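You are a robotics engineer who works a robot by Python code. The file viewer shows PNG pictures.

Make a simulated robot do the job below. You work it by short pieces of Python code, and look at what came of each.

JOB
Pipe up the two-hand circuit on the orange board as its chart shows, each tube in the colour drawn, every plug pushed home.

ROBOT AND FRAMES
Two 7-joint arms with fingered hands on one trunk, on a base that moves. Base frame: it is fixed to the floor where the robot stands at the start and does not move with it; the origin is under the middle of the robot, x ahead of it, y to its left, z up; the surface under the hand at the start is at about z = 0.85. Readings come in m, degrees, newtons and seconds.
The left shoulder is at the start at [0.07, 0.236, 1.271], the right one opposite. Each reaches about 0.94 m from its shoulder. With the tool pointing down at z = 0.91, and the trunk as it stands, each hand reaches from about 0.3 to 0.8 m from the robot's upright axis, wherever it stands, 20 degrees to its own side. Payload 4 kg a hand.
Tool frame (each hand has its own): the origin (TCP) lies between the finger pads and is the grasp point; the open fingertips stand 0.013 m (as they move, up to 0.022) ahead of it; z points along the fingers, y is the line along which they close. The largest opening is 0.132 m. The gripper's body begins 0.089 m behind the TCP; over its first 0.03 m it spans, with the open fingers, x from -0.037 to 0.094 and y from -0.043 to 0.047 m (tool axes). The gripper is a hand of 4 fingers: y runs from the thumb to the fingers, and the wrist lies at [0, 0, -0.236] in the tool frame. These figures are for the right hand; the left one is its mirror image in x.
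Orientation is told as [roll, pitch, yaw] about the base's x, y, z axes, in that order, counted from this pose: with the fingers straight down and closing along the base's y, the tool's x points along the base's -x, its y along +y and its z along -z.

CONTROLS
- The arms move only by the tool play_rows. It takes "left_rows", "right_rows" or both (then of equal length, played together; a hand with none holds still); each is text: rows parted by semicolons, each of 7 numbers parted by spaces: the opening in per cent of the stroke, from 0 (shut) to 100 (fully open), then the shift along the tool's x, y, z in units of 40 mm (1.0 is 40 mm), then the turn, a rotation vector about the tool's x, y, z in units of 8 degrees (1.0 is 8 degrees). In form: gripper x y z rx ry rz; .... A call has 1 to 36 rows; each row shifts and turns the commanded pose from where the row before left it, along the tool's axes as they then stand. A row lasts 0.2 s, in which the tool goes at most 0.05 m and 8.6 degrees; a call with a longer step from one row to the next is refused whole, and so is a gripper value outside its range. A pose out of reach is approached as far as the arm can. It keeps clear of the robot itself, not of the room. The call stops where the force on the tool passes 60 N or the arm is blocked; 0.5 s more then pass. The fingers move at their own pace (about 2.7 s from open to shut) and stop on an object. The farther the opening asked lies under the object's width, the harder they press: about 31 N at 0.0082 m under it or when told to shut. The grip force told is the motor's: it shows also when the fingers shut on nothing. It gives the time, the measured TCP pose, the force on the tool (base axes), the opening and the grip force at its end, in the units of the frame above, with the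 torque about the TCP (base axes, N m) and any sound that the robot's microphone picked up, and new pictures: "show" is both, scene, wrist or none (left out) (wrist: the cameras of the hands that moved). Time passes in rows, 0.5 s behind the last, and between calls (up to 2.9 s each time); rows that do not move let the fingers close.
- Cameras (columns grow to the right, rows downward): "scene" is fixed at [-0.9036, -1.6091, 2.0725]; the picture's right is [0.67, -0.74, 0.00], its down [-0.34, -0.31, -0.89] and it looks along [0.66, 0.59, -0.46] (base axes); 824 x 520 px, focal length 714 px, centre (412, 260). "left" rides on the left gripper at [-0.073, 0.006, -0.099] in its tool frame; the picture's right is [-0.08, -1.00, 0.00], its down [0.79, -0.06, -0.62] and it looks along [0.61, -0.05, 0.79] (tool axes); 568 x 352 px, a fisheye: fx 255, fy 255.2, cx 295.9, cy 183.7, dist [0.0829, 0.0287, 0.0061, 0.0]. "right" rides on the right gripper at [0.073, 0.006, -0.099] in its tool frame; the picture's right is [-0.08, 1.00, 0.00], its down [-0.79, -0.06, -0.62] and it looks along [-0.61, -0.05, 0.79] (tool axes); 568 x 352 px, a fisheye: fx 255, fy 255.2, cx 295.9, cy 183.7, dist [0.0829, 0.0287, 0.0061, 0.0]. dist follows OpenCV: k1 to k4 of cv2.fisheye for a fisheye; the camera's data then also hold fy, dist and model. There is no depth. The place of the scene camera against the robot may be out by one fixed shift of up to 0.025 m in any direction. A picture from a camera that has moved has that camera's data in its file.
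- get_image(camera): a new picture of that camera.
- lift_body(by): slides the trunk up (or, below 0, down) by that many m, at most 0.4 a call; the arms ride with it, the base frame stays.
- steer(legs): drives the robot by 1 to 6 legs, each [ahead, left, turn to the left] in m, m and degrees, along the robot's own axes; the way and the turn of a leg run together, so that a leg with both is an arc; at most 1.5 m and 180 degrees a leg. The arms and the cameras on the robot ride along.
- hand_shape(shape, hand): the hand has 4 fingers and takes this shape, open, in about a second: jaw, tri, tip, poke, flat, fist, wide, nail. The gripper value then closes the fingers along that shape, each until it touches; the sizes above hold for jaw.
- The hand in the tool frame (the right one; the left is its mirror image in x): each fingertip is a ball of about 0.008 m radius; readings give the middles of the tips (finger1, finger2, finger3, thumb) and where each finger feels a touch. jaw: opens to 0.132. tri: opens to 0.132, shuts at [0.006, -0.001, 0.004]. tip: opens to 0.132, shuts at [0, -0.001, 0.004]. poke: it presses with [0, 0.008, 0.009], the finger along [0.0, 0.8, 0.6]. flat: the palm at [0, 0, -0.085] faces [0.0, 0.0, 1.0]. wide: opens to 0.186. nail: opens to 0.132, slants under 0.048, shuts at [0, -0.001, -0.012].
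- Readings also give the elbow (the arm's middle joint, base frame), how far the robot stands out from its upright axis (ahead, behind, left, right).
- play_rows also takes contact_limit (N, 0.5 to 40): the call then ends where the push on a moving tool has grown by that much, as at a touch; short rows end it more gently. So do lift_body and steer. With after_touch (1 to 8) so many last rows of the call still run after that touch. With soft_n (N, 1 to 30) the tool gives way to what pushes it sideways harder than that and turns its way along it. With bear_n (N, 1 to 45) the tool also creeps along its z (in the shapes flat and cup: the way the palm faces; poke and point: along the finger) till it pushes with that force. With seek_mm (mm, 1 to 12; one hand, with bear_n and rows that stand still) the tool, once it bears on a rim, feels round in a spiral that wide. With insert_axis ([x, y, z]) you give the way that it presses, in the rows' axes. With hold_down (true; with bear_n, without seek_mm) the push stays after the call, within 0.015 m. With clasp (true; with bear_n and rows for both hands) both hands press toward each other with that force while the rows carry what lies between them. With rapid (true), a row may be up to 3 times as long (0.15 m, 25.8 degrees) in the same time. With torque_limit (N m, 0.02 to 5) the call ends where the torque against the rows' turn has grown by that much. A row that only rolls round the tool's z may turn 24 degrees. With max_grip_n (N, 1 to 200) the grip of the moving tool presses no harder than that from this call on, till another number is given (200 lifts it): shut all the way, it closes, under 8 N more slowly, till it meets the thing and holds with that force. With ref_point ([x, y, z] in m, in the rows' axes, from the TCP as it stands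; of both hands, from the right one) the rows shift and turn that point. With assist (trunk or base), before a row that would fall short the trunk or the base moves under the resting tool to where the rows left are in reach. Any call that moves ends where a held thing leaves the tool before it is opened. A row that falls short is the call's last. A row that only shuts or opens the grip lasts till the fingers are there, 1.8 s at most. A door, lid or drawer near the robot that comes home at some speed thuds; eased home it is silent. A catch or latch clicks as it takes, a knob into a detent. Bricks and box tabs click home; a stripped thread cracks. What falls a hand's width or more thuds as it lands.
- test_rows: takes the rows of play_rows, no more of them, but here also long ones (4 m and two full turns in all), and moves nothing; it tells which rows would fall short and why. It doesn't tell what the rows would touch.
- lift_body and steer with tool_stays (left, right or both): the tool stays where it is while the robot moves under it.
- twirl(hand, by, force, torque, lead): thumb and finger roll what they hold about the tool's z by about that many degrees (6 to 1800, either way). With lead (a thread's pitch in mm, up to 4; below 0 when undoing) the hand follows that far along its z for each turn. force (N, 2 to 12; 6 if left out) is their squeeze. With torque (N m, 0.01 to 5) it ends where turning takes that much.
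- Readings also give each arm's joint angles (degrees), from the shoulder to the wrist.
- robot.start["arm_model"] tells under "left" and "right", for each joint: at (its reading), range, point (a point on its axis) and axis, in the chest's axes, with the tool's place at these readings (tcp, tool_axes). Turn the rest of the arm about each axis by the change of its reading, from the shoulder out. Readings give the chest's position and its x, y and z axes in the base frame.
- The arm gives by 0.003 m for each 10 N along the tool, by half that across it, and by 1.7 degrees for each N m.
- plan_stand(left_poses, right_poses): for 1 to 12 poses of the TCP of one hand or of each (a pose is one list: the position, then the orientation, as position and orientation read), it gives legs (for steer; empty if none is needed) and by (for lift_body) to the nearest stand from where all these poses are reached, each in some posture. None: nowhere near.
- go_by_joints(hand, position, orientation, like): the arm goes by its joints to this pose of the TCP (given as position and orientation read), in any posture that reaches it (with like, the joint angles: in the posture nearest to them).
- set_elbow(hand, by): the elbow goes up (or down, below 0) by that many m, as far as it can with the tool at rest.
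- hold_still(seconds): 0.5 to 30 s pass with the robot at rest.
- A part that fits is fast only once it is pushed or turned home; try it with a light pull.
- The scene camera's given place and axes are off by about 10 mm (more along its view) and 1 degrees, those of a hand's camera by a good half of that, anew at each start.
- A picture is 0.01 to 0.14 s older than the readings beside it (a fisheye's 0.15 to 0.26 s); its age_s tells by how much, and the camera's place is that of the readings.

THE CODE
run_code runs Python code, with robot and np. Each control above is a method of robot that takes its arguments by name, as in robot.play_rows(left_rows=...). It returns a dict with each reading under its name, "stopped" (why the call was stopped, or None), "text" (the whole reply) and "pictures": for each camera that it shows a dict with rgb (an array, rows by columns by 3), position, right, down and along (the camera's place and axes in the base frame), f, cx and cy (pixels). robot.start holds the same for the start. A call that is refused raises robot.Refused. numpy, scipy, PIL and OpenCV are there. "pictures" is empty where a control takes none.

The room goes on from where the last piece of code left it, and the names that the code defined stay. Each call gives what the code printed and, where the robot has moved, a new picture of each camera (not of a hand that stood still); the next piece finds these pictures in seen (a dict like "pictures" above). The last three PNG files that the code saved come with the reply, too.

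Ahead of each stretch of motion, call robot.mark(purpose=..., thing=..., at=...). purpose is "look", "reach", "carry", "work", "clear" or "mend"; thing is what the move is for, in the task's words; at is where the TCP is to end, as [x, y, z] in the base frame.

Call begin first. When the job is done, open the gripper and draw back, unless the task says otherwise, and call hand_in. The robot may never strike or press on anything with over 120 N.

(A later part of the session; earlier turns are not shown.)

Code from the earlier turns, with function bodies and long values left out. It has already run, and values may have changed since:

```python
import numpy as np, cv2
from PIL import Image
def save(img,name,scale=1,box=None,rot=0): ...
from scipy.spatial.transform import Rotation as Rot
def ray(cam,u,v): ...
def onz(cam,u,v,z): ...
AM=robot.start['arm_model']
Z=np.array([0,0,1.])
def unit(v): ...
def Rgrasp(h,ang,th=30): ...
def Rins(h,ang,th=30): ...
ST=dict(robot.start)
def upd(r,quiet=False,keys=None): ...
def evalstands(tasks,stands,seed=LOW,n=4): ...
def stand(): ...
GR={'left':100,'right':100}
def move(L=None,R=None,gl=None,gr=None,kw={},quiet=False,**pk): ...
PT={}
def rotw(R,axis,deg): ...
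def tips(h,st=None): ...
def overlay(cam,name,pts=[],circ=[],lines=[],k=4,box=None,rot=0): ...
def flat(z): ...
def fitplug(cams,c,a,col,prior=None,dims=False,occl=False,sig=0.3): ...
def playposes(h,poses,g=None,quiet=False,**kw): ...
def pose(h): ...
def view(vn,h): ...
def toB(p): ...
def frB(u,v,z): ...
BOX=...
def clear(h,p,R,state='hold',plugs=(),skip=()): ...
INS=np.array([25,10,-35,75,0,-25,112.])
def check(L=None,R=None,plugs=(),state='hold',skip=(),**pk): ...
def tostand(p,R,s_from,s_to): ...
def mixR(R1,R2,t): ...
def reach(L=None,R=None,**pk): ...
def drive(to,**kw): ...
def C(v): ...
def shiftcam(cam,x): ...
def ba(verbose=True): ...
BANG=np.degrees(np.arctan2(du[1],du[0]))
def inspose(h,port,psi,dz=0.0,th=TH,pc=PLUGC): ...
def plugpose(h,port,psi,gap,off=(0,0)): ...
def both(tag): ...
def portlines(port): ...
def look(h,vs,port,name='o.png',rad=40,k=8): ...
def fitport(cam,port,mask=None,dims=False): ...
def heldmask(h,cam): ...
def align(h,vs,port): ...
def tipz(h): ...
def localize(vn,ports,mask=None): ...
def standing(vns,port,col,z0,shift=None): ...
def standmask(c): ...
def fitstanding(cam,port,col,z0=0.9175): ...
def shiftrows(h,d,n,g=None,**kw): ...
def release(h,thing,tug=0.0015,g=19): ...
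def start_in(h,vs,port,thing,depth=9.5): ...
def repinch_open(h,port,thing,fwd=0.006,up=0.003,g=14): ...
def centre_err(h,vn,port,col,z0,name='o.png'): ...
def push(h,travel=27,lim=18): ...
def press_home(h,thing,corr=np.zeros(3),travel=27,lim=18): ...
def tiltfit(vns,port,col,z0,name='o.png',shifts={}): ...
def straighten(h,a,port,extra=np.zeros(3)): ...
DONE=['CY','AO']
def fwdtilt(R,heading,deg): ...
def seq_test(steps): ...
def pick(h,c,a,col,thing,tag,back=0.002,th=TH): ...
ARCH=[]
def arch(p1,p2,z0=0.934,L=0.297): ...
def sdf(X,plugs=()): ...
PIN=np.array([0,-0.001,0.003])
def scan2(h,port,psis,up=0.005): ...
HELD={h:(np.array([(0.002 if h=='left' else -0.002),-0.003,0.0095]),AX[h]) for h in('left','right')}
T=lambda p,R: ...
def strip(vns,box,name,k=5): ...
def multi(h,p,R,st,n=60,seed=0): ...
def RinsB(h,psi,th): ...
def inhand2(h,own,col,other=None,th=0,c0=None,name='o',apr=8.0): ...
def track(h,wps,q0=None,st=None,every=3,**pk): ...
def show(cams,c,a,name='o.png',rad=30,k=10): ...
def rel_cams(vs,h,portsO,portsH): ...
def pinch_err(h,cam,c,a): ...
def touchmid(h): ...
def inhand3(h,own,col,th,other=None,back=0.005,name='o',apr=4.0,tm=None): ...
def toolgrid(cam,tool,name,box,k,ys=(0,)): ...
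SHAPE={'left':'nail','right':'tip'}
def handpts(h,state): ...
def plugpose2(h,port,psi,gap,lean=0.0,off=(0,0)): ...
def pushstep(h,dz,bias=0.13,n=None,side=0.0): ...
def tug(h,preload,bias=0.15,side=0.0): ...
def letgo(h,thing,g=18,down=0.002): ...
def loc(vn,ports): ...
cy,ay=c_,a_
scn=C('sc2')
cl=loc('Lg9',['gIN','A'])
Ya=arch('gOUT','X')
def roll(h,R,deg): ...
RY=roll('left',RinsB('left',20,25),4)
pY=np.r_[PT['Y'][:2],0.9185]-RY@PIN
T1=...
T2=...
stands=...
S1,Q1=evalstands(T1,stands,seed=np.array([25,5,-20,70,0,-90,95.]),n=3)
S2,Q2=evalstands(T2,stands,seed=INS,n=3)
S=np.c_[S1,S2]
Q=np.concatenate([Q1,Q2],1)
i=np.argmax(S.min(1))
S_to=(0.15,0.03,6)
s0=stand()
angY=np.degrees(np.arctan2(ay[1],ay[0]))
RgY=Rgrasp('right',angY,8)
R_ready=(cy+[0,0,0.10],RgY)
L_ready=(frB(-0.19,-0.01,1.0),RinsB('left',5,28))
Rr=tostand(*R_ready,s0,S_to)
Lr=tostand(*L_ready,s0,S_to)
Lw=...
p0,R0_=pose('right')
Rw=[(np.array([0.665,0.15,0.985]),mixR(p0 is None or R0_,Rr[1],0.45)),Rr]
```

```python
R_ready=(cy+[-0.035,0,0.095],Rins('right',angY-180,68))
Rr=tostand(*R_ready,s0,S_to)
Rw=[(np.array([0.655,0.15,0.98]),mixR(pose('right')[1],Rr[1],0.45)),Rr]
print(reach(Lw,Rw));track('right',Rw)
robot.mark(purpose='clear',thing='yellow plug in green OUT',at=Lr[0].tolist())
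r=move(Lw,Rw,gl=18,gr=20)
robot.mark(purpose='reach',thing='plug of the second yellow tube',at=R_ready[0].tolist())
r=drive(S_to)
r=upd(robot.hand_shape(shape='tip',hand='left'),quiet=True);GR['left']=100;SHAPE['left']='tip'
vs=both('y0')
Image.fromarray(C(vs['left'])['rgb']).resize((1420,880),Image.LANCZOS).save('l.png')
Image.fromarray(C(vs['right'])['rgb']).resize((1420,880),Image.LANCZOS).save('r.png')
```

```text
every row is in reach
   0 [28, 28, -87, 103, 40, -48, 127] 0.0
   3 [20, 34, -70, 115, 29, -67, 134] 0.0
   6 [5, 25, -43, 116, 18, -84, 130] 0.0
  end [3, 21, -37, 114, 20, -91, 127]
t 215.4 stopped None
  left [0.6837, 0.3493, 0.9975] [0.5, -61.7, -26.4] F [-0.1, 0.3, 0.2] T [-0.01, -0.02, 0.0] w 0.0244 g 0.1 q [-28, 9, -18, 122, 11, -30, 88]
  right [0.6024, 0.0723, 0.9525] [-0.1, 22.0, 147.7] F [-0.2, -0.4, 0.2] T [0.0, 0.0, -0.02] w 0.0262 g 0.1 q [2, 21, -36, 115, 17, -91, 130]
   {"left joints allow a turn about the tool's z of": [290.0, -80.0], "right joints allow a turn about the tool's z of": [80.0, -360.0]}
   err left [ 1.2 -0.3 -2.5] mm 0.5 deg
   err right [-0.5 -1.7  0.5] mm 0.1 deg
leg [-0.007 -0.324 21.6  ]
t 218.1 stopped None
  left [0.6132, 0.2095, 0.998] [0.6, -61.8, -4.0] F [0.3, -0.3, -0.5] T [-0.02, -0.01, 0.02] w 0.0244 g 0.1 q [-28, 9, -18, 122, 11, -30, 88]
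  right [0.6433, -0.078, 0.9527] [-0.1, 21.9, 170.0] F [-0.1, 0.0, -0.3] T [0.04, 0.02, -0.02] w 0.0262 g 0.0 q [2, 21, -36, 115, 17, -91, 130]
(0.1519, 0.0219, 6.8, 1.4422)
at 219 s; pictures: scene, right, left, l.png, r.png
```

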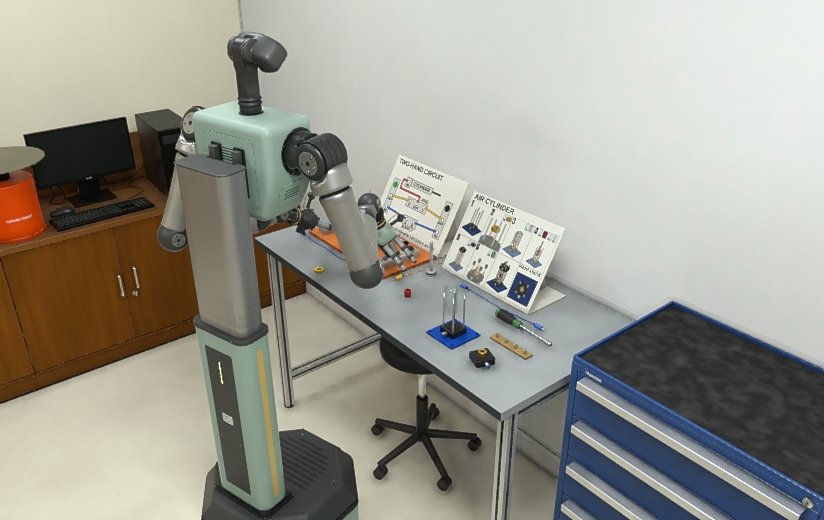

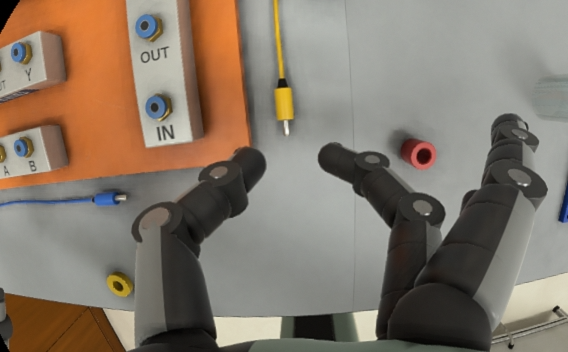

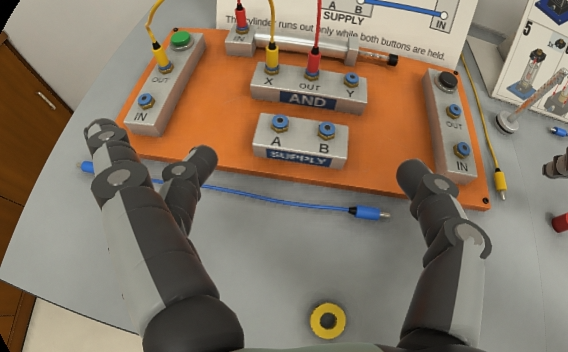

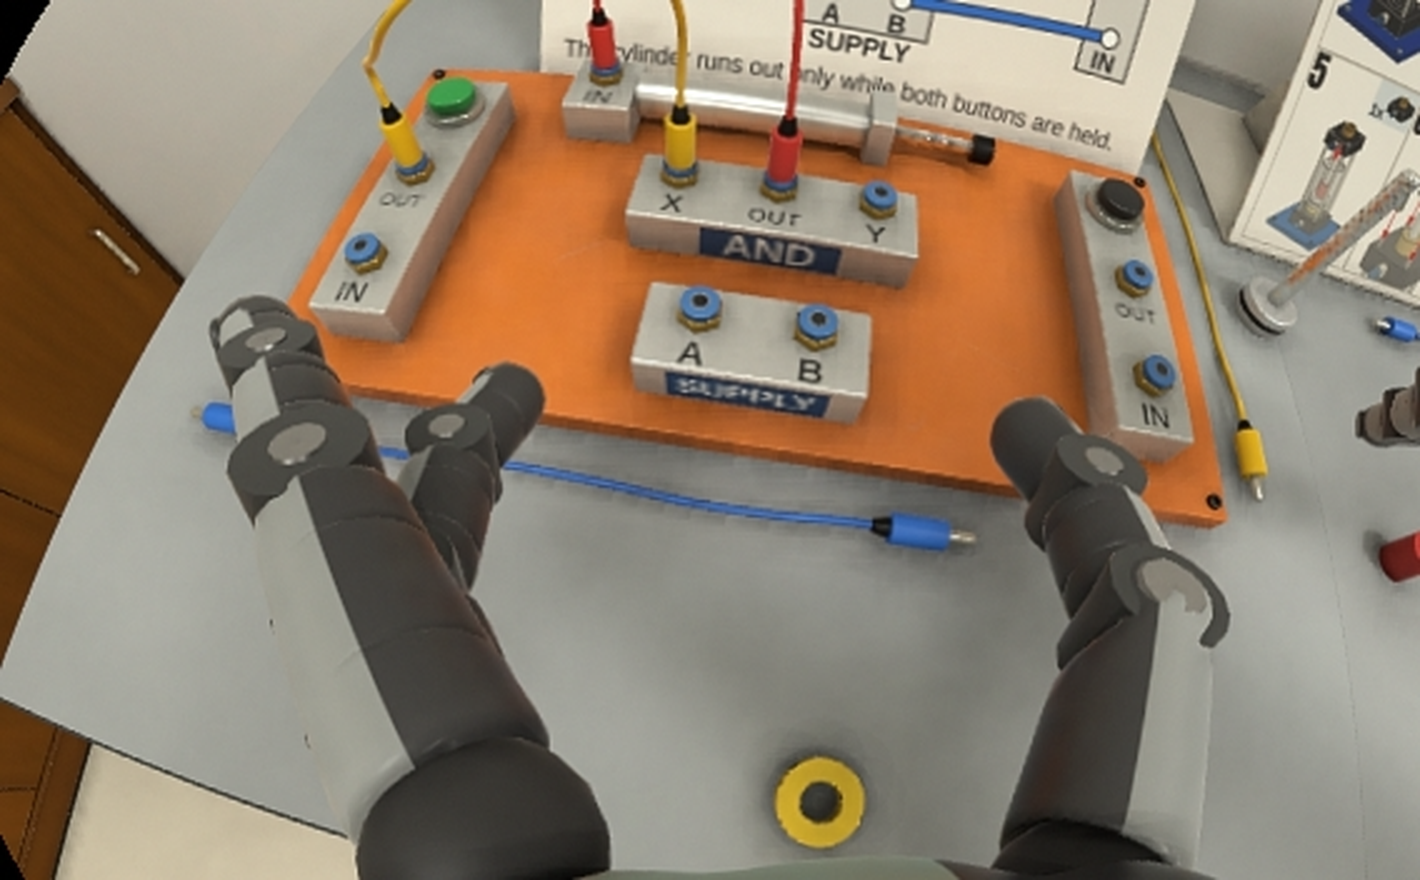

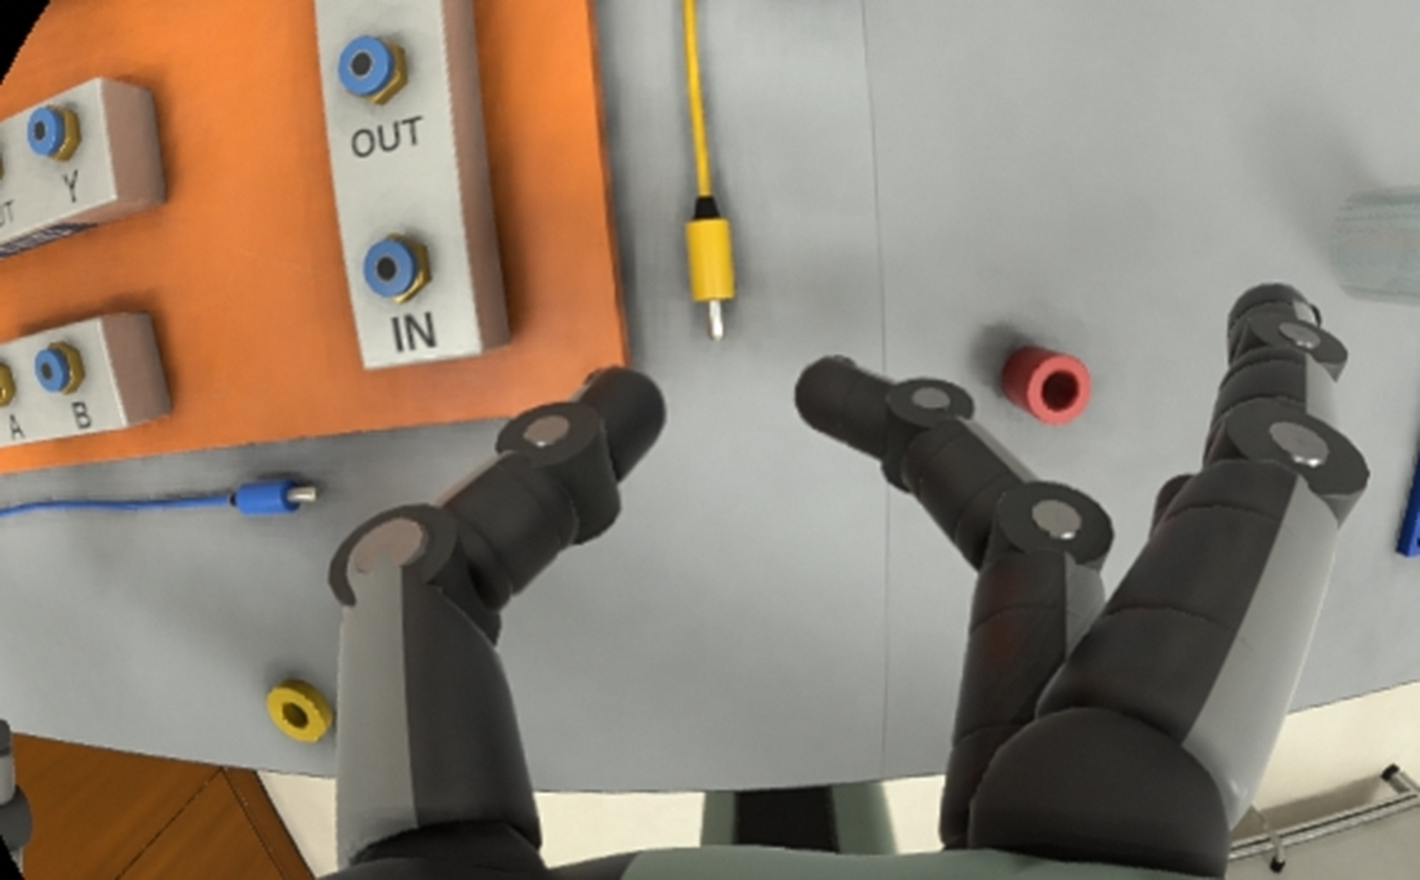

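```python
shr=localize(vs['right'],['kIN','kOUT','B']);cr=C(vs['right']);crm=dict(cr,position=cr['position']-shr)
cy,ay,D,sd=fitplug([crm],cy,ay,'yellow',prior=flat(0.857));print(toB(cy),np.degrees(np.arctan2(ay[1],ay[0]))-BANG)
save(cr['rgb'],'o.png',10,box=(225,60,315,165))
f=lambda u,v:(u/2.5-0.3,v/2.5-0.3)
print('red cyl top',toB(onz(crm,*f(1058,385),0.874)),'ring',toB(onz(crm,*f(297,712),0.858)))
print('table edge',toB(onz(crm,*f(600,792),0.85)),toB(onz(crm,*f(1140,745),0.85)))
```

```text
port shifts {'kIN': [0.9, 0.9], 'kOUT': [1.0, 0.9], 'B': [1.3, 0.1]}
[-0.0832 -0.283   0.857 ] 179.9412739863102
red cyl top [-0.1311 -0.3968  0.874 ] ring [-0.2681 -0.0548  0.858 ]
table edge [-0.32   -0.2043  0.85  ] [-0.3218 -0.4752  0.85  ]
at 219 s; pictures: o.png
```

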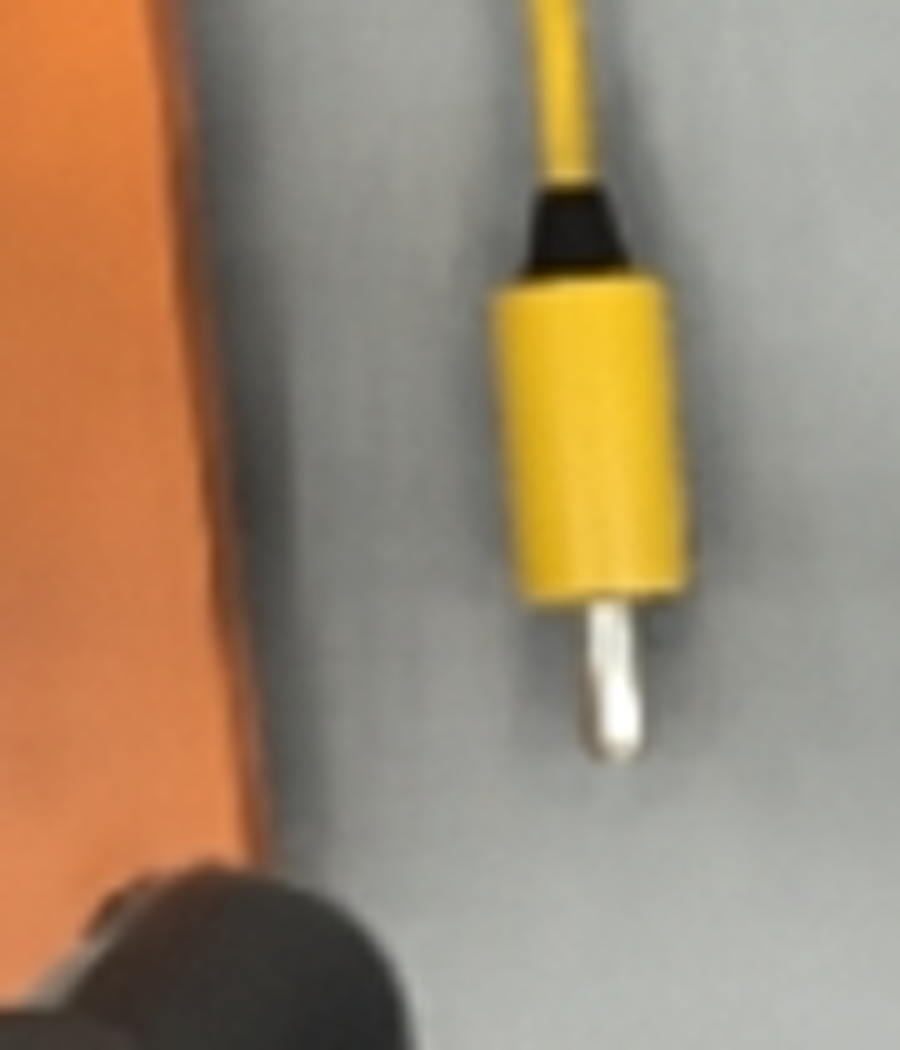

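```python
print('edge top',toB(onz(crm,244.6,104.5,0.8645)),'bottom',toB(onz(crm,247,104.5,0.85)))
def onx(cam,u,v,x):
    pt,Rt=cam['tool'];o,d=ray(cam,u,v);o=Rt.T@(o-pt);d=Rt.T@d;return ((o+d*(x-o[0])/d[0])*1000).round(1)
print('tips',cr['ft'][[1,3]])
print('thumb DIP',onx(cr,*f(547,432),0.011),'PIP',onx(cr,*f(388,550),0.013),'finger DIP',onx(cr,*f(930,400),0.009),'PIP',onx(cr,*f(1057,520),0.011))
print('thumb nail',onx(cr,*f(588,378),0.0),onx(cr,*f(612,367),0.0),'dorsal',onx(cr,*f(560,400),0.0),'DIP outer',onx(cr,*f(497,440),0.011))
cn=C('Ln1');print('nail shape tips',cn['ft'][[1,3]])
print('thumb DIP',onx(cn,*f(1028,468),-0.011),'outer',onx(cn,*f(1075,485),-0.011),'PIP',onx(cn,*f(1178,590),-0.013),'finger DIP',onx(cn,*f(553,443),-0.009),'PIP',onx(cn,*f(430,545),-0.011))
```

```text
edge top [-0.0812 -0.2515  0.8645] bottom [-0.081  -0.2504  0.85  ]
tips [[ 0.0003  0.0205  0.0057]
 [ 0.     -0.0236  0.0041]]
thumb DIP [ 11.  -30.9 -18.4] PIP [ 13.  -48.3 -47.2] finger DIP [  9.   35.7 -13.5] PIP [ 11.   45.6 -46.8]
thumb nail [  0.  -32.6  17. ] [  0.  -27.6  21.1] dorsal [  0.  -37.4   8.8] DIP outer [ 11.  -39.9 -19.7]
nail shape tips [[ 0.0003  0.0208 -0.0107]
 [ 0.0004 -0.0233 -0.0129]]
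thumb DIP [-11.  -42.2 -20.7] outer [-11.  -50.2 -24.7] PIP [-13.  -56.4 -51. ] finger DIP [ -9.   41.3 -19.9] PIP [-11.   52.4 -47.5]
at 219 s; pictures: none, as the robot has not moved
```

```python
angY=np.degrees(np.arctan2(ay[1],ay[0]));Rg=Rgrasp('right',angY,0)
tcp=cy+shr+0.0045*Rg[:,1];tcp[2]=0.8665
robot.mark(purpose='reach',thing='plug of the second yellow tube',at=tcp.tolist())
Rw=[(tcp+[0,0,0.028],Rg)]
print(reach(None,Rw+[(tcp,Rg)]));track('right',Rw+[(tcp,Rg)])
r=move(None,Rw,gr=17)
view('Ry1','right');cr=C('Ry1')
c_,a_,D,sd=fitplug([cr],cy+shr,ay,'yellow',prior=flat(0.857),occl=True);pt,Rt=cr['tool'];print((Rt.T@(c_-pt)*1000).round(1),cr['ft'][[1,3]])
tcp=c_+0.0048*Rg[:,1];tcp[2]=0.8665
r=playposes('right',[(tcp+[0,0,dz],Rg) for dz in (0.016,0.008,0.004,0.002,0,-0.0015,-0.003,-0.0045)],contact_limit=3)
view('Ry2','right');overlay(C('Ry2'),'o.png',[],[(t,0.008) for t in tips('right')],box=(190,90,430,230),k=5)
```

```text
every row is in reach
   0 [2, 16, -31, 111, 16, -93, 123] 0.0
   3 [10, 0, -13, 88, 13, -98, 106] 0.0
  end [9, -1, -13, 85, 13, -94, 105]
t 220.4 stopped None
  right [0.6758, -0.0786, 0.8962] [0.0, -0.3, 170.9] F [-0.9, 0.0, 0.4] T [0.02, 0.01, 0.02] w 0.0232 g 0.0 q [9, 0, -13, 90, 12, -100, 108]
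   {"right joints allow a turn about the tool's z of": [110.0, -180.0]}
   err right [-1.8  0.8  1.7] mm 0.3 deg
[-0.8 -3.  38.9] [[ 0.      0.0194  0.0049]
 [-0.0001 -0.0212  0.0027]]
t 223.0 stopped stopped in row 8 (right hand): the force on the tool changed by as much as was asked; the commanded pose now lies on the row's line, as far along as the tool got
  right [0.6763, -0.0807, 0.8648] [0.0, 0.4, 170.8] F [-0.4, 0.4, 0.7] T [0.01, -0.01, 0.03] w 0.0237 g 0.1 q [8, -1, -12, 86, 12, -94, 107]
   {"right joints allow a turn about the tool's z of": [120.0, -360.0], 'stopped in row 8 (right hand)': "the force on the tool changed by as much as was asked; the commanded pose now lies on the row's line, as far along as the tool got"}
at 223 s; pictures: scene, right, o.png
```

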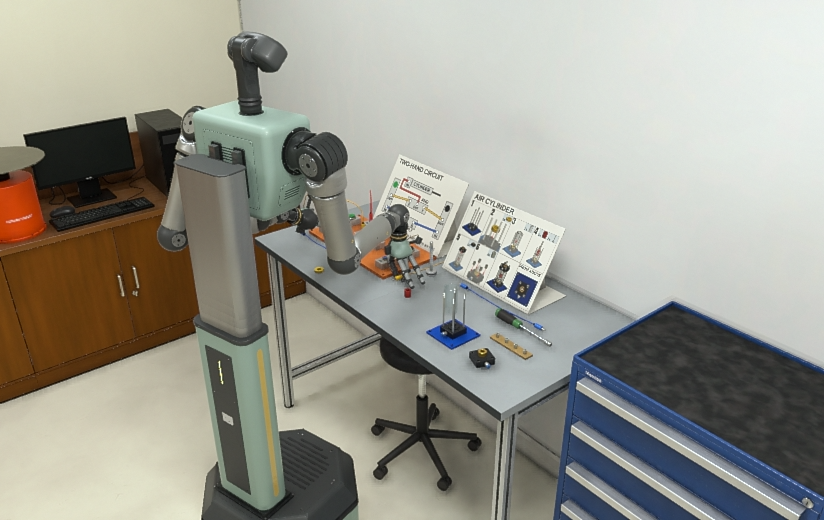

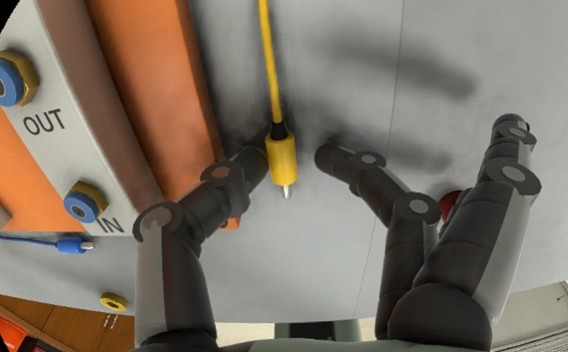

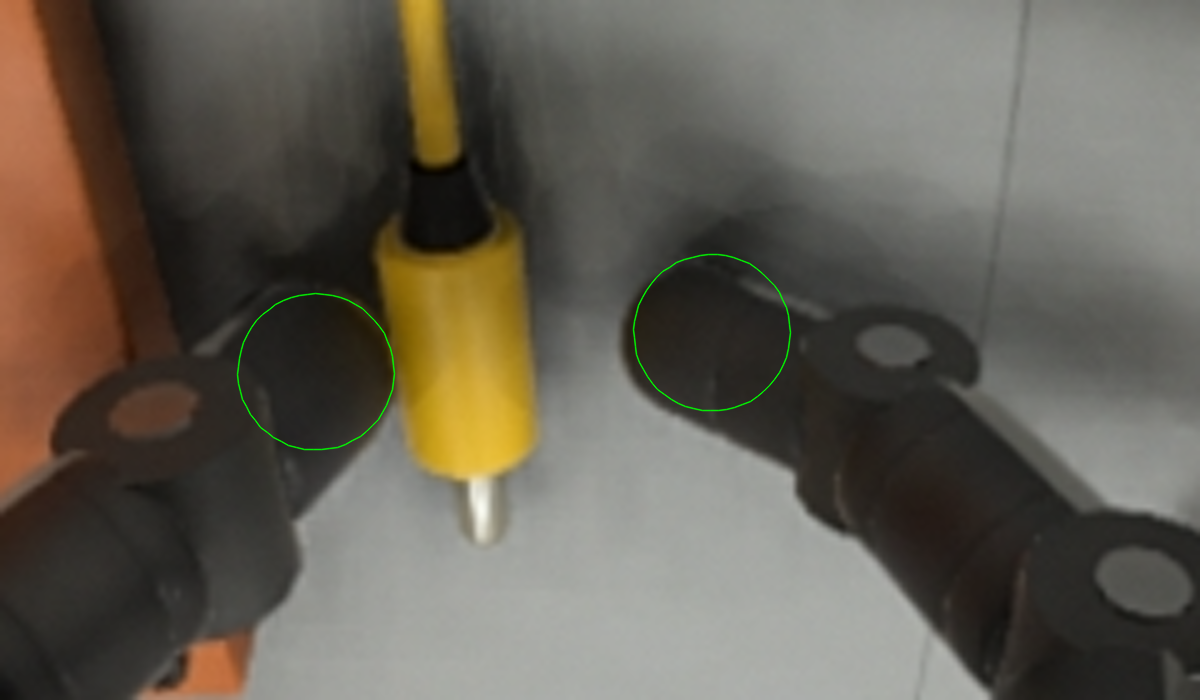

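```python
r=robot.play_rows(right_rows='0 0 -0.05 0 0 0 0; 0 0 0 0 0 0 0; 0 0 0 0 0 0 0',max_grip_n=5,bear_n=3);GR['right']=0;upd(r,keys=['right'])
print(ST['right_fingertips'])
t=r.get('right_touch')
p0,R0_=pose('right')
robot.mark(purpose='carry',thing='second yellow tube, drawn out from beside the board',at=frB(-0.185,-0.268,0.866).tolist())
if t and t[1] and t[3] and 0.006<ST['right_width']<0.016:
    r=playposes('right',[(p0+[0,0,dz],R0_) for dz in (0.006,0.014,0.022)],g=0);print(ST['right_fingertips'])
view('Ry3','right');overlay(C('Ry3'),'o.png',[],[(t,0.008) for t in tips('right')],box=(190,90,430,230),k=5)
```

```text
t 224.1 stopped None
  right [0.6757, -0.079, 0.8642] [0.0, 0.5, 170.8] F [-0.6, -0.3, 1.0] T [0.01, 0.01, 0.04] w 0.0106 g 5.5 q [8, -1, -13, 86, 12, -94, 107]
   {'left_mean force': [0.01, -0.3, -0.17], 'right_mean force': [0.12, -0.55, 2.29], 'right_touch': [None, [-0.0002, 0.006, 0.0059], None, [-0.0015, -0.0107, 0.0075]], "right joints allow a turn about the tool's z of": [120.0, -360.0]}
[[0.023, 0.1, -0.0096], [-0.0005, 0.012, 0.005], [-0.0228, 0.0985, -0.0089], [-0.0007, -0.0156, 0.0033]]
t 226.0 stopped None
  right [0.6771, -0.0759, 0.8864] [0.0, 0.5, 170.8] F [0.1, -0.5, -0.4] T [-0.05, 0.01, 0.03] w 0.0095 g 5.3 q [9, 0, -14, 89, 12, -98, 107]
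   {'right_touch': [None, [0.0, 0.0065, 0.0068], None, [-0.0005, -0.0078, 0.0064]], "right joints allow a turn about the tool's z of": [120.0, -350.0]}
[[0.0232, 0.082, 0.0011], [-0.0005, 0.012, 0.005], [-0.0231, 0.083, 0.0006], [-0.0002, -0.0151, 0.003]]
at 226 s; pictures: scene, right, o.png
```

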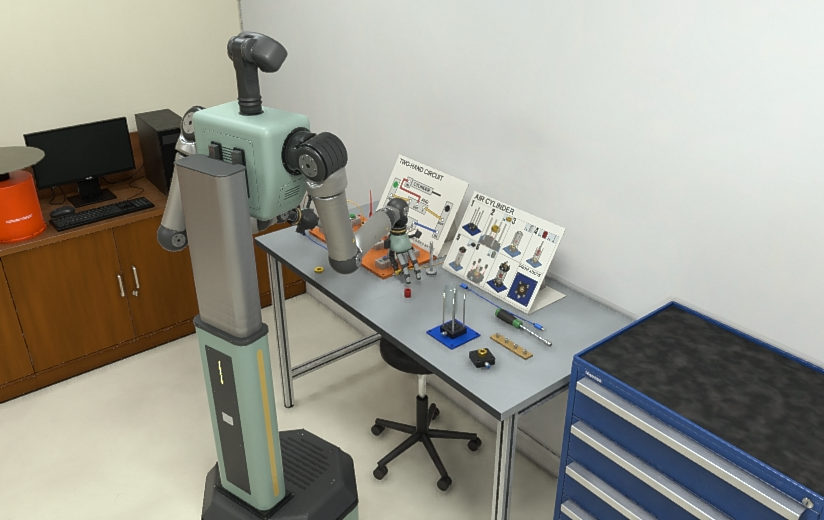

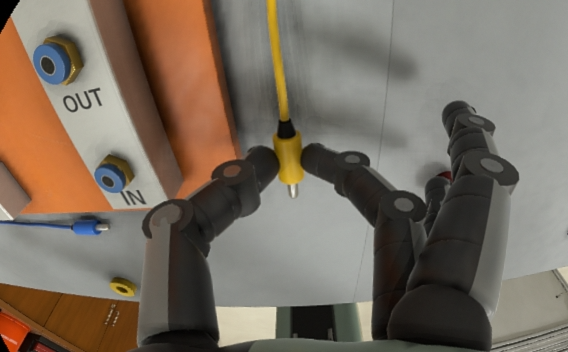

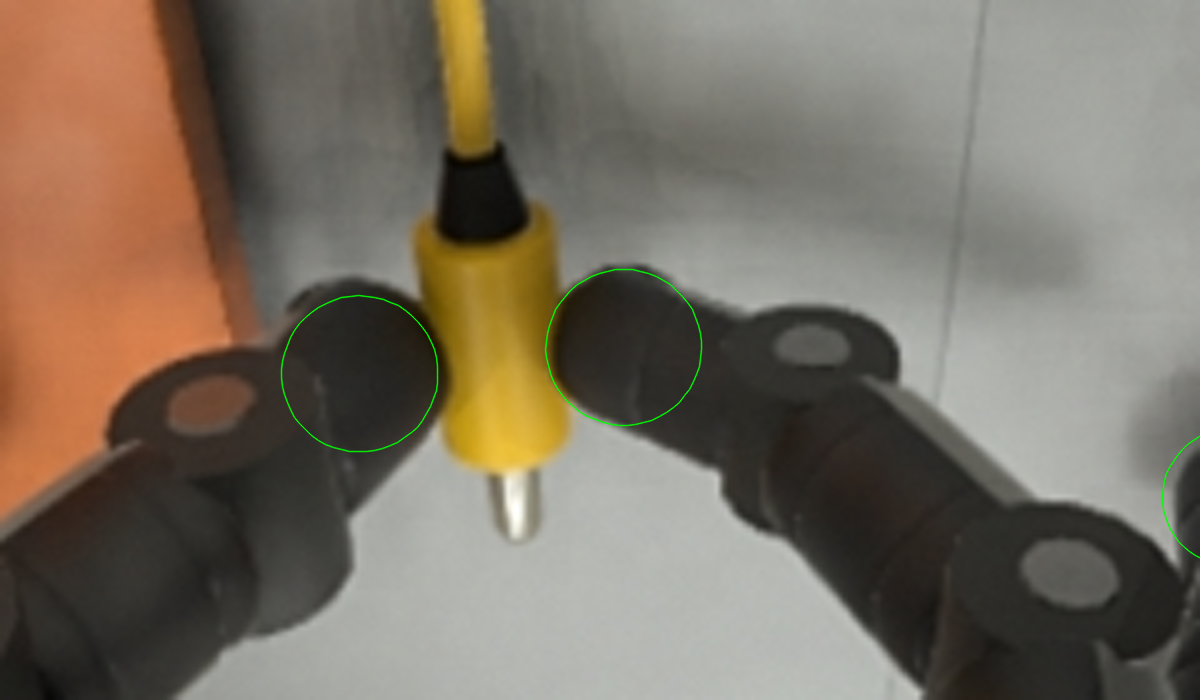

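```python
p0,R0_=pose('right');R1=Rgrasp('right',176+BANG,0);p1=frB(-0.185,-0.268,0.872)+shr
Rw=[(frB(-0.14,-0.276,0.886)+shr,mixR(R0_,R1,0.5)),(p1,R1)]
check(None,Rw,plugs=DONE,n=7)
r=move(None,Rw,gr=0,n=7)
t=r.get('right_touch');print(t)
p0,R0_=pose('right')
r=playposes('right',[(np.r_[p0[:2],z],R0_) for z in (0.869,0.8672,0.866)],g=0)
p0,R0_=pose('right')
r=playposes('right',[(p0,R0_),(p0,R0_),(p0+0.008*Z,R0_),(p0+0.018*Z,R0_)],g=[18,18,18,18])
view('Ry4','right');overlay(C('Ry4'),'o.png',[],[],k=2)
```

```text
0 d 0.308 el [86, 25] (203, 'th', 'body') [(16.1, 'board', 'th')]
1 d 0.300 el [86, 25] (192, 'th', 'th') [(14.4, 'board', 'th')]
2 d 0.294 el [86, 25] (181, 'th', 'th') [(12.8, 'board', 'th')]
3 d 0.289 el [86, 25] (172, 'th', 'th') [(13.9, 'board', 'th')]
4 d 0.286 el [86, 25] (164, 'th', 'th') [(19.3, 'table', 'mid')]
5 d 0.285 el [86, 25] (159, 'th', 'body') [(12.7, 'table', 'mid')]
6 d 0.285 el [86, 25] (156, 'th', 'body') [(9.0, 'table', 'mid')]
every row is in reach
t 228.0 stopped None
  right [0.578, -0.0449, 0.8735] [-0.2, -0.3, 167.0] F [0.3, 0.2, 0.2] T [-0.02, 0.0, 0.0] w 0.0095 g 5.1 q [-3, 4, -25, 102, 18, -98, 117]
   {'right_touch': [None, [-0.0003, 0.0061, 0.0068], None, [-0.0001, -0.0079, 0.0053]], "right joints allow a turn about the tool's z of": [90.0, -180.0]}
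   err right [-2.1 -0.8  1.5] mm 0.4 deg
[None, [-0.0003, 0.0061, 0.0068], None, [-0.0001, -0.0079, 0.0053]]
t 228.7 stopped None
  right [0.5791, -0.0452, 0.8656] [-0.3, -0.3, 167.0] F [-0.8, 0.1, -0.3] T [-0.01, -0.02, 0.0] w 0.0095 g 4.6 q [-3, 3, -24, 100, 18, -97, 116]
   {'right_touch': [None, [0.0002, 0.0055, 0.0068], None, [-0.0003, -0.0083, 0.0064]], "right joints allow a turn about the tool's z of": [100.0, -190.0]}
t 230.9 stopped None
  right [0.5771, -0.046, 0.8834] [-0.3, -0.3, 167.0] F [-0.5, 0.1, 0.0] T [0.03, -0.01, -0.01] w 0.0248 g 0.1 q [-3, 4, -25, 103, 18, -99, 117]
   {"right joints allow a turn about the tool's z of": [90.0, -170.0]}
at 231 s; pictures: scene, right, o.png
```

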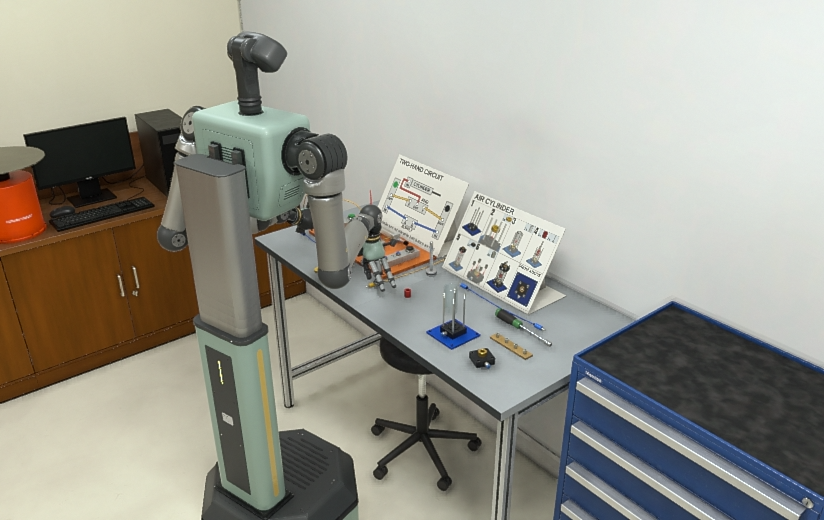

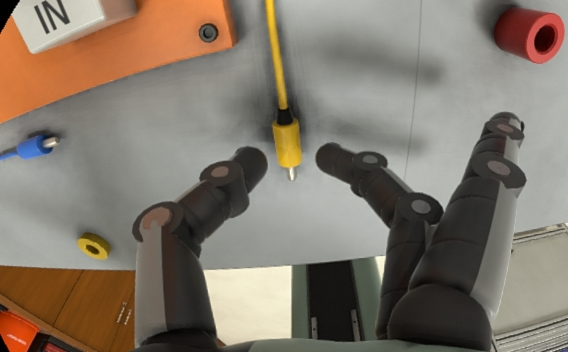

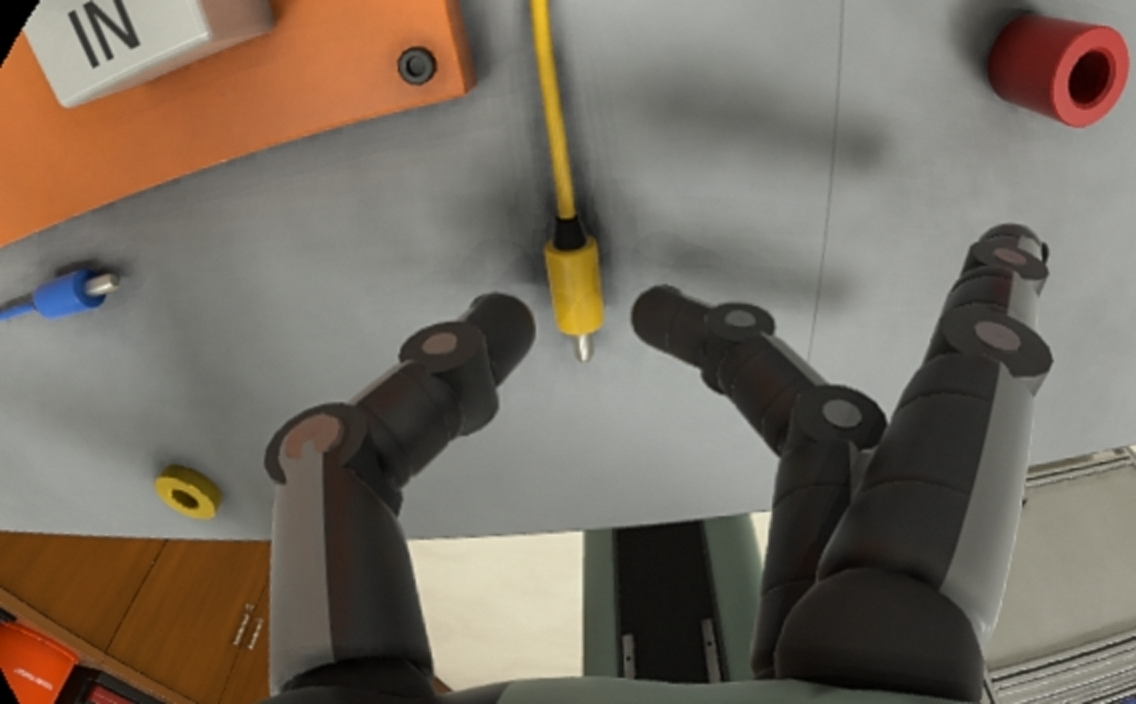

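```python
cr=C('Ry4');pt,Rt=cr['tool']
c_,a_,D,sd=fitplug([cr],np.r_[pt[:2],0.857],-Rt[:,0],'yellow',prior=flat(0.857),occl=True);print(toB(c_),np.degrees(np.arctan2(a_[1],a_[0]))-BANG)
def nailpose(h,c,a,th=9,rl=2.3,back=0.006,ztop=0.850):
    R=Rgrasp(h,np.degrees(np.arctan2(a[1],a[0])),th);ah=unit(np.r_[a[:2],0])
    s=np.sign(np.cross(ah,R[:,1])[2]);R=rotw(R,ah,s*rl)
    tgt=c-back*ah;tgt[2]=ztop+0.0095
    return tgt-R@np.array([0,-0.002,-0.012]),R
tcp,Rg=nailpose('right',c_,a_);print(tcp,Rg[:,1])
robot.mark(purpose='reach',thing='plug of the second yellow tube',at=tcp.tolist())
r=upd(robot.hand_shape(shape='nail',hand='right'),quiet=True);GR['right']=100;SHAPE['right']='nail'
r=move(None,[(tcp+0.028*Z,Rg)],gr=19,n=11)
print(ST['right_fingertips'])
view('Ry5','right');cr=C('Ry5')
c_,a_,D,sd=fitplug([cr],c_,a_,'yellow',prior=flat(0.857),occl=True);tcp,Rg=nailpose('right',c_,a_);print(tcp)
if ST['right_width']<0.03:
    r=playposes('right',[(tcp+[0,0,dz],Rg) for dz in (0.015,0.007,0.004,0.002,0.0005,-0.001,-0.0025,-0.004)],contact_limit=3.5)
view('Ry6','right');overlay(C('Ry6'),'o.png',[],[(t,0.008) for t in tips('right')],box=(170,90,540,260),k=4)
```

```text
[-0.1879 -0.2655  0.8571] 176.98062956967183
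[ 0.5801 -0.0453  0.8477] [-0.2093 -0.977   0.0401]
t 234.5 stopped None
  right [0.5823, -0.0437, 0.8749] [2.6, -8.9, 167.8] F [0.4, -0.5, 0.0] T [0.02, 0.0, 0.02] w 0.0253 g 0.1 q [2, 0, -21, 95, 17, -106, 113]
   {"right joints allow a turn about the tool's z of": [90.0, -110.0]}
   err right [ 2.2  1.6 -0.8] mm 0.4 deg
[[0.0227, 0.0996, -0.0106], [0.0003, 0.0197, -0.011], [-0.0232, 0.1023, -0.0131], [0.0008, -0.0226, -0.0117]]
[ 0.5828 -0.0454  0.8477]
t 237.1 stopped stopped in row 8 (right hand): the force on the tool changed by as much as was asked; the commanded pose now lies on the row's line, as far along as the tool got
  right [0.5816, -0.0468, 0.8479] [2.4, -8.8, 167.7] F [0.0, -0.8, 0.8] T [0.01, 0.03, 0.01] w 0.0246 g 0.1 q [2, -1, -20, 90, 17, -102, 112]
   {'right_touch': [None, None, None, [0.0058, -0.0164, -0.0027]], "right joints allow a turn about the tool's z of": [100.0, -140.0], 'stopped in row 8 (right hand)': "the force on the tool changed by as much as was asked; the commanded pose now lies on the row's line, as far along as the tool got"}
at 237 s; pictures: scene, right, o.png
```

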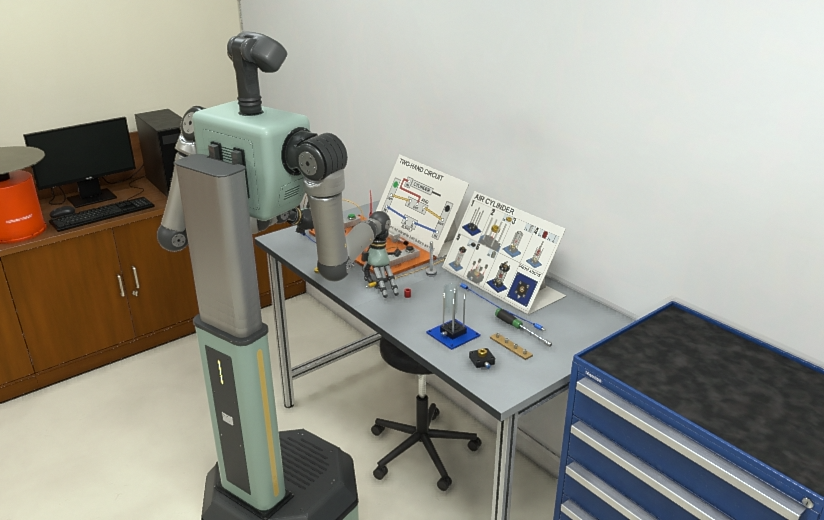

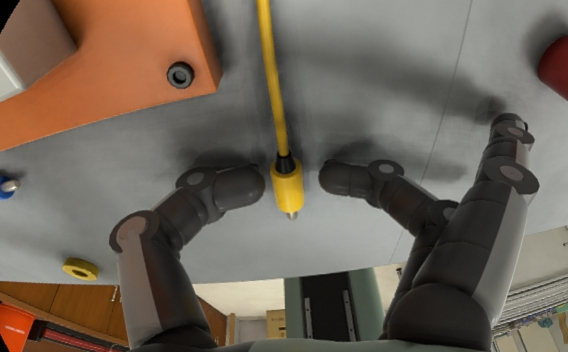

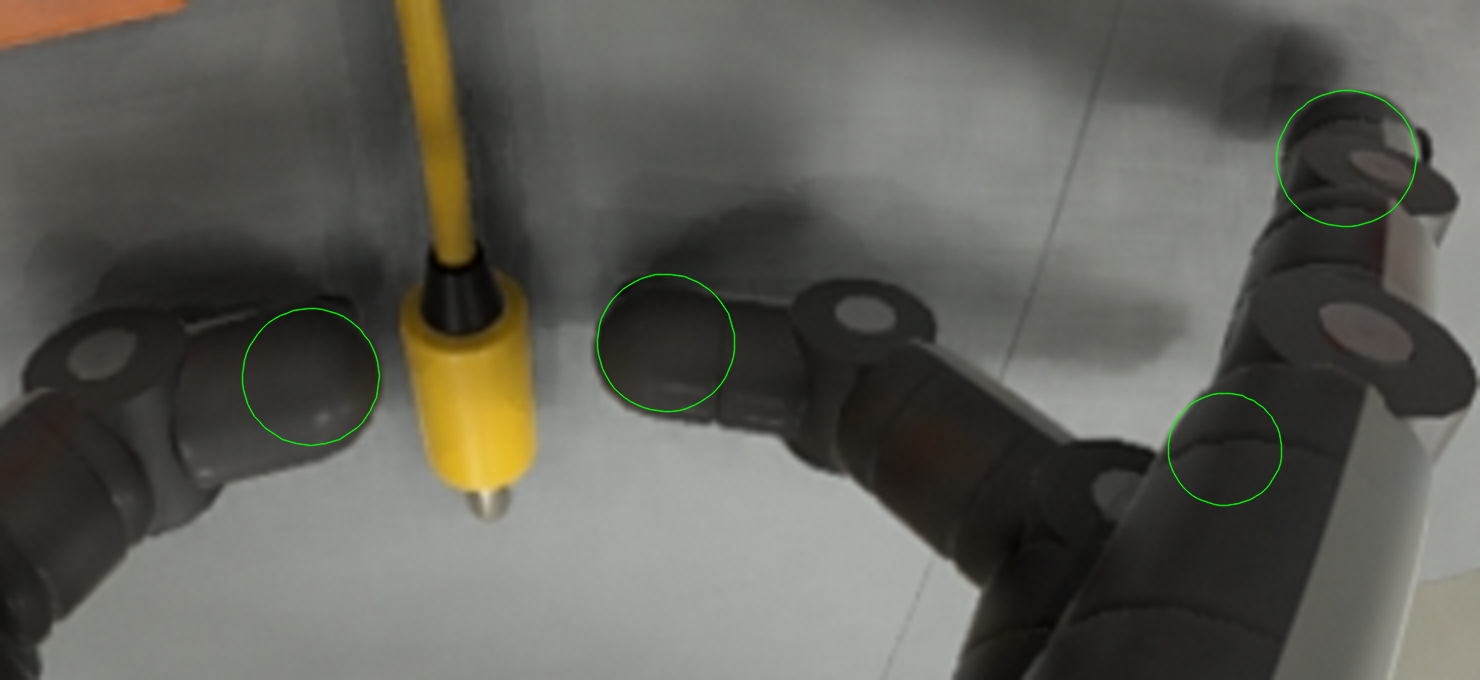

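```python
def nailshut(h,thing,shift=0.0,firm=14):
    r=robot.play_rows(**{h+'_rows':'0 0 %.3f 0 0 0 0; 0 0 0 0 0 0 0; 0 0 0 0 0 0 0'%(shift/0.04)},max_grip_n=5,bear_n=3);GR[h]=0;upd(r,keys=[h])
    t=r.get(h+'_touch');p0,R0_=pose(h)
    if not(t and t[1] and t[3] and 0.006<ST[h+'_width']<0.016): print('NO HOLD');return False
    robot.mark(purpose='carry',thing=thing,at=(p0+[0,0,0.03]).tolist())
    r=playposes(h,[(p0+[0,0,dz],R0_) for dz in (0.007,0.015)],g=0,quiet=True);print(r.get(h+'_touch'),ST[h+'_fingertips'])
    p0,R0_=pose(h)
    r=playposes(h,[(p0+[0,0,dz],R0_) for dz in (0.005,0.010,0.015)],g=0,max_grip_n=firm);print(ST[h+'_fingertips']);return True
if nailshut('right','second yellow tube',shift=-0.001):
    view('Ry7','right');HELD['right']=inhand3('right','Ry7','yellow',9,back=0.006,apr=6)
```

```text
t 239.0 stopped None
  right [0.5828, -0.0461, 0.8481] [2.9, -9.0, 167.3] F [-0.3, -0.7, 2.9] T [-0.27, -0.03, 0.04] w 0.01 g 4.9 q [2, -1, -20, 90, 18, -102, 112]
   {'left_mean force': [-0.05, 0.2, 0.22], 'right_mean force': [0.29, -1.34, 4.32], 'right_touch': [[0.0242, 0.0968, -0.0012], [-0.0005, 0.0049, -0.0109], None, [0.0017, -0.0082, -0.0115]], "right joints allow a turn about the tool's z of": [100.0, -140.0]}
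[None, [-0.0009, 0.0048, -0.0109], None, [-0.0001, -0.0087, -0.0117]] [[0.023, 0.0928, -0.0034], [0.0005, 0.011, -0.0108], [-0.0223, 0.0877, -0.0009], [-0.0002, -0.016, -0.0133]]
t 240.9 stopped None
  right [0.5838, -0.0456, 0.8761] [2.3, -8.9, 167.2] F [-1.0, -1.1, -1.1] T [0.01, 0.01, 0.03] w 0.0082 g 13.6 q [2, 0, -21, 95, 18, -106, 112]
   {'right_touch': [None, [-0.0004, 0.0051, -0.011], None, [-0.0003, -0.0093, -0.0109]], "right joints allow a turn about the tool's z of": [90.0, -110.0]}
[[0.0231, 0.0847, 0.0012], [0.0004, 0.0096, -0.0123], [-0.0225, 0.0878, -0.0004], [-0.0009, -0.0146, -0.0129]]
right c [ -5.5  -2.4 -10.1] below pinch 5.2 pitch 8.0 side 0.0 tip [-33.2  -2.4  -6.2]
at 241 s; pictures: scene, right, o.png
```

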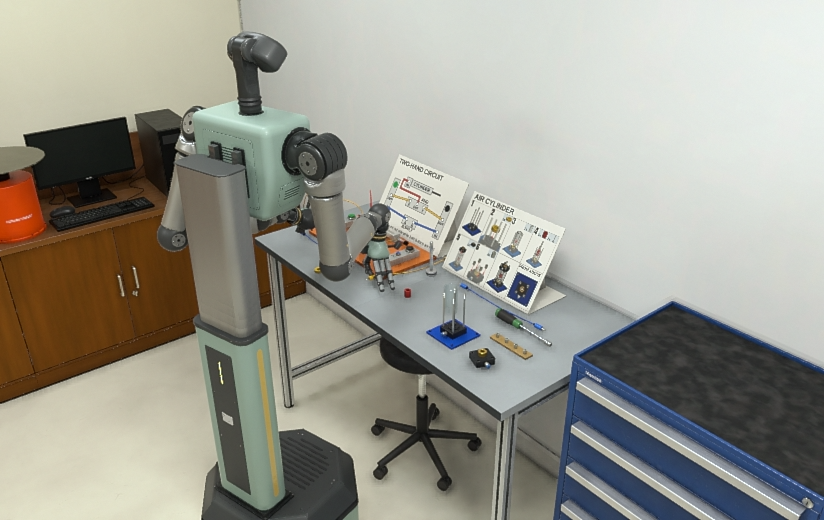

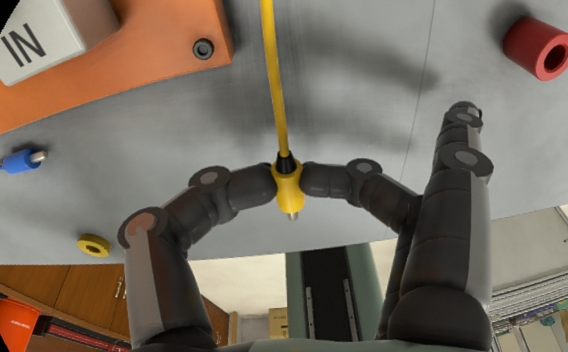

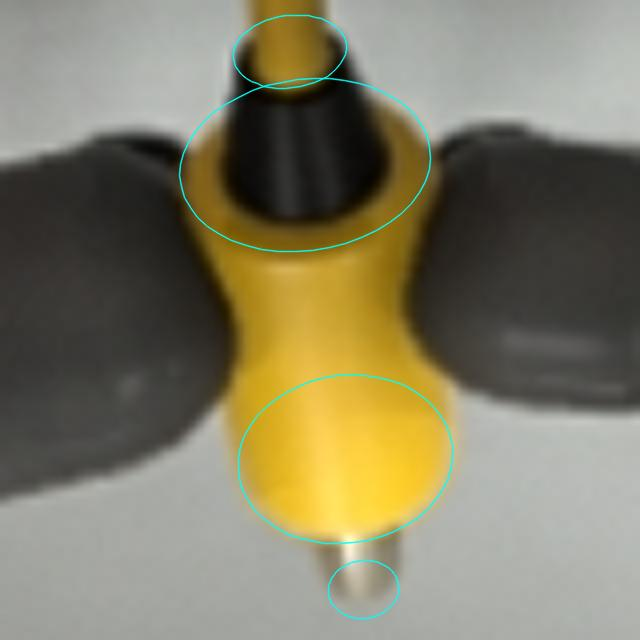

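```python
Rw=[(frB(-0.188,-0.269,0.95),RinsB('right',-3,75)),(frB(-0.18,-0.272,1.04),RinsB('right',-1,52)),(frB(-0.16,-0.272,1.115),RinsB('right',3,40))]
Lw=[(frB(-0.16,-0.075,0.975),roll('left',RinsB('left',8,26),3))]
check(Lw,Rw,plugs=DONE,n=20)
track('right',Rw)
```

```text
0 d 0.281 el [86, 17] (152, 'th', 'th') [(116.0, 'yelarch', 'sp+1'), (19.2, 'table', 'sp+1')]
1 d 0.274 el [87, 20] (143, 'th', 'th') [(115.5, 'yelarch', 'sp+1'), (29.2, 'table', 'sp+1')]
2 d 0.267 el [87, 24] (133, 'th', 'th') [(115.0, 'yelarch', 'sp+1'), (39.5, 'table', 'sp+1')]
3 d 0.260 el [87, 27] (124, 'th', 'th') [(113.8, 'SUP', 'sp-1'), (48.2, 'rcyl', 'sp+1')]
4 d 0.253 el [87, 30] (116, 'th', 'th') [(111.6, 'SUP', 'sp-1'), (55.5, 'rcyl', 'sp+1')]
5 d 0.247 el [87, 33] (108, 'th', 'th') [(109.6, 'SUP', 'sp-1'), (64.0, 'rcyl', 'sp+1')]
6 d 0.240 el [87, 37] (102, 'th', 'th') [(107.6, 'SUP', 'sp-1'), (73.3, 'rcyl', 'sp+1')]
7 d 0.235 el [87, 40] (96, 'th', 'th') [(105.8, 'SUP', 'sp-1'), (83.4, 'rcyl', 'sp+1')]
8 d 0.230 el [87, 43] (92, 'th', 'th') [(103.9, 'SUP', 'sp-1'), (94.2, 'table', 'sp-1')]
9 d 0.225 el [87, 46] (89, 'th', 'th') [(102.1, 'SUP', 'sp-1'), (104.7, 'table', 'sp-1')]
10 d 0.222 el [87, 50] (88, 'th', 'th') [(100.3, 'SUP', 'sp-1'), (115.7, 'table', 'sp-1')]
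11 d 0.219 el [87, 53] (89, 'th', 'th') [(98.5, 'SUP', 'sp-1'), (125.0, 'rcyl', 'sp-1')]
12 d 0.218 el [87, 56] (91, 'th', 'th') [(96.7, 'SUP', 'sp-1'), (133.7, 'rcyl', 'sp-1')]
13 d 0.217 el [87, 59] (94, 'th', 'th') [(94.9, 'SUP', 'sp-1'), (143.4, 'rcyl', 'sp-1')]
14 d 0.218 el [87, 62] (98, 'th', 'th') [(93.1, 'SUP', 'sp-1'), (154.0, 'rcyl', 'sp-1')]
15 d 0.219 el [87, 65] (104, 'th', 'th') [(91.3, 'SUP', 'sp-1'), (165.5, 'rcyl', 'sp-1')]
16 d 0.223 el [87, 68] (106, 'cam', 'th') [(89.5, 'SUP', 'sp-1'), (178.2, 'rcyl', 'sp-1')]
17 d 0.227 el [86, 70] (106, 'cam', 'th') [(87.7, 'SUP', 'sp-1'), (192.3, 'rcyl', 'sp-1')]
18 d 0.234 el [86, 73] (107, 'cam', 'th') [(85.9, 'SUP', 'sp-1'), (207.6, 'rcyl', 'sp-1')]
19 d 0.238 el [86, 75] (109, 'cam', 'th') [(85.0, 'SUP', 'sp-1'), (213.3, 'piston', 'sp+1')]
right hand would fall short: row 18, 19 (row 18: joint 3, 7 at its end (1 is at the shoulder); short by 0.006 m and 1.0 degrees; another posture of the arm reaches the last pose; with assist the robot looks for a place from which the rows are in reach)
   0 [1, 2, -23, 98, 19, -105, 114] 0.0
   3 [3, 22, -45, 118, 22, -99, 134] 0.0
   6 [37, 40, -88, 131, 21, -102, 172] 0.0
   8 [89, 18, -147, 136, 71, -110, 172] 0.0089
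   9 [92, 18, -147, 138, 70, -111, 172] 0.0161
  end [92, 18, -147, 138, 70, -111, 172]
at 241 s; pictures: scene
```

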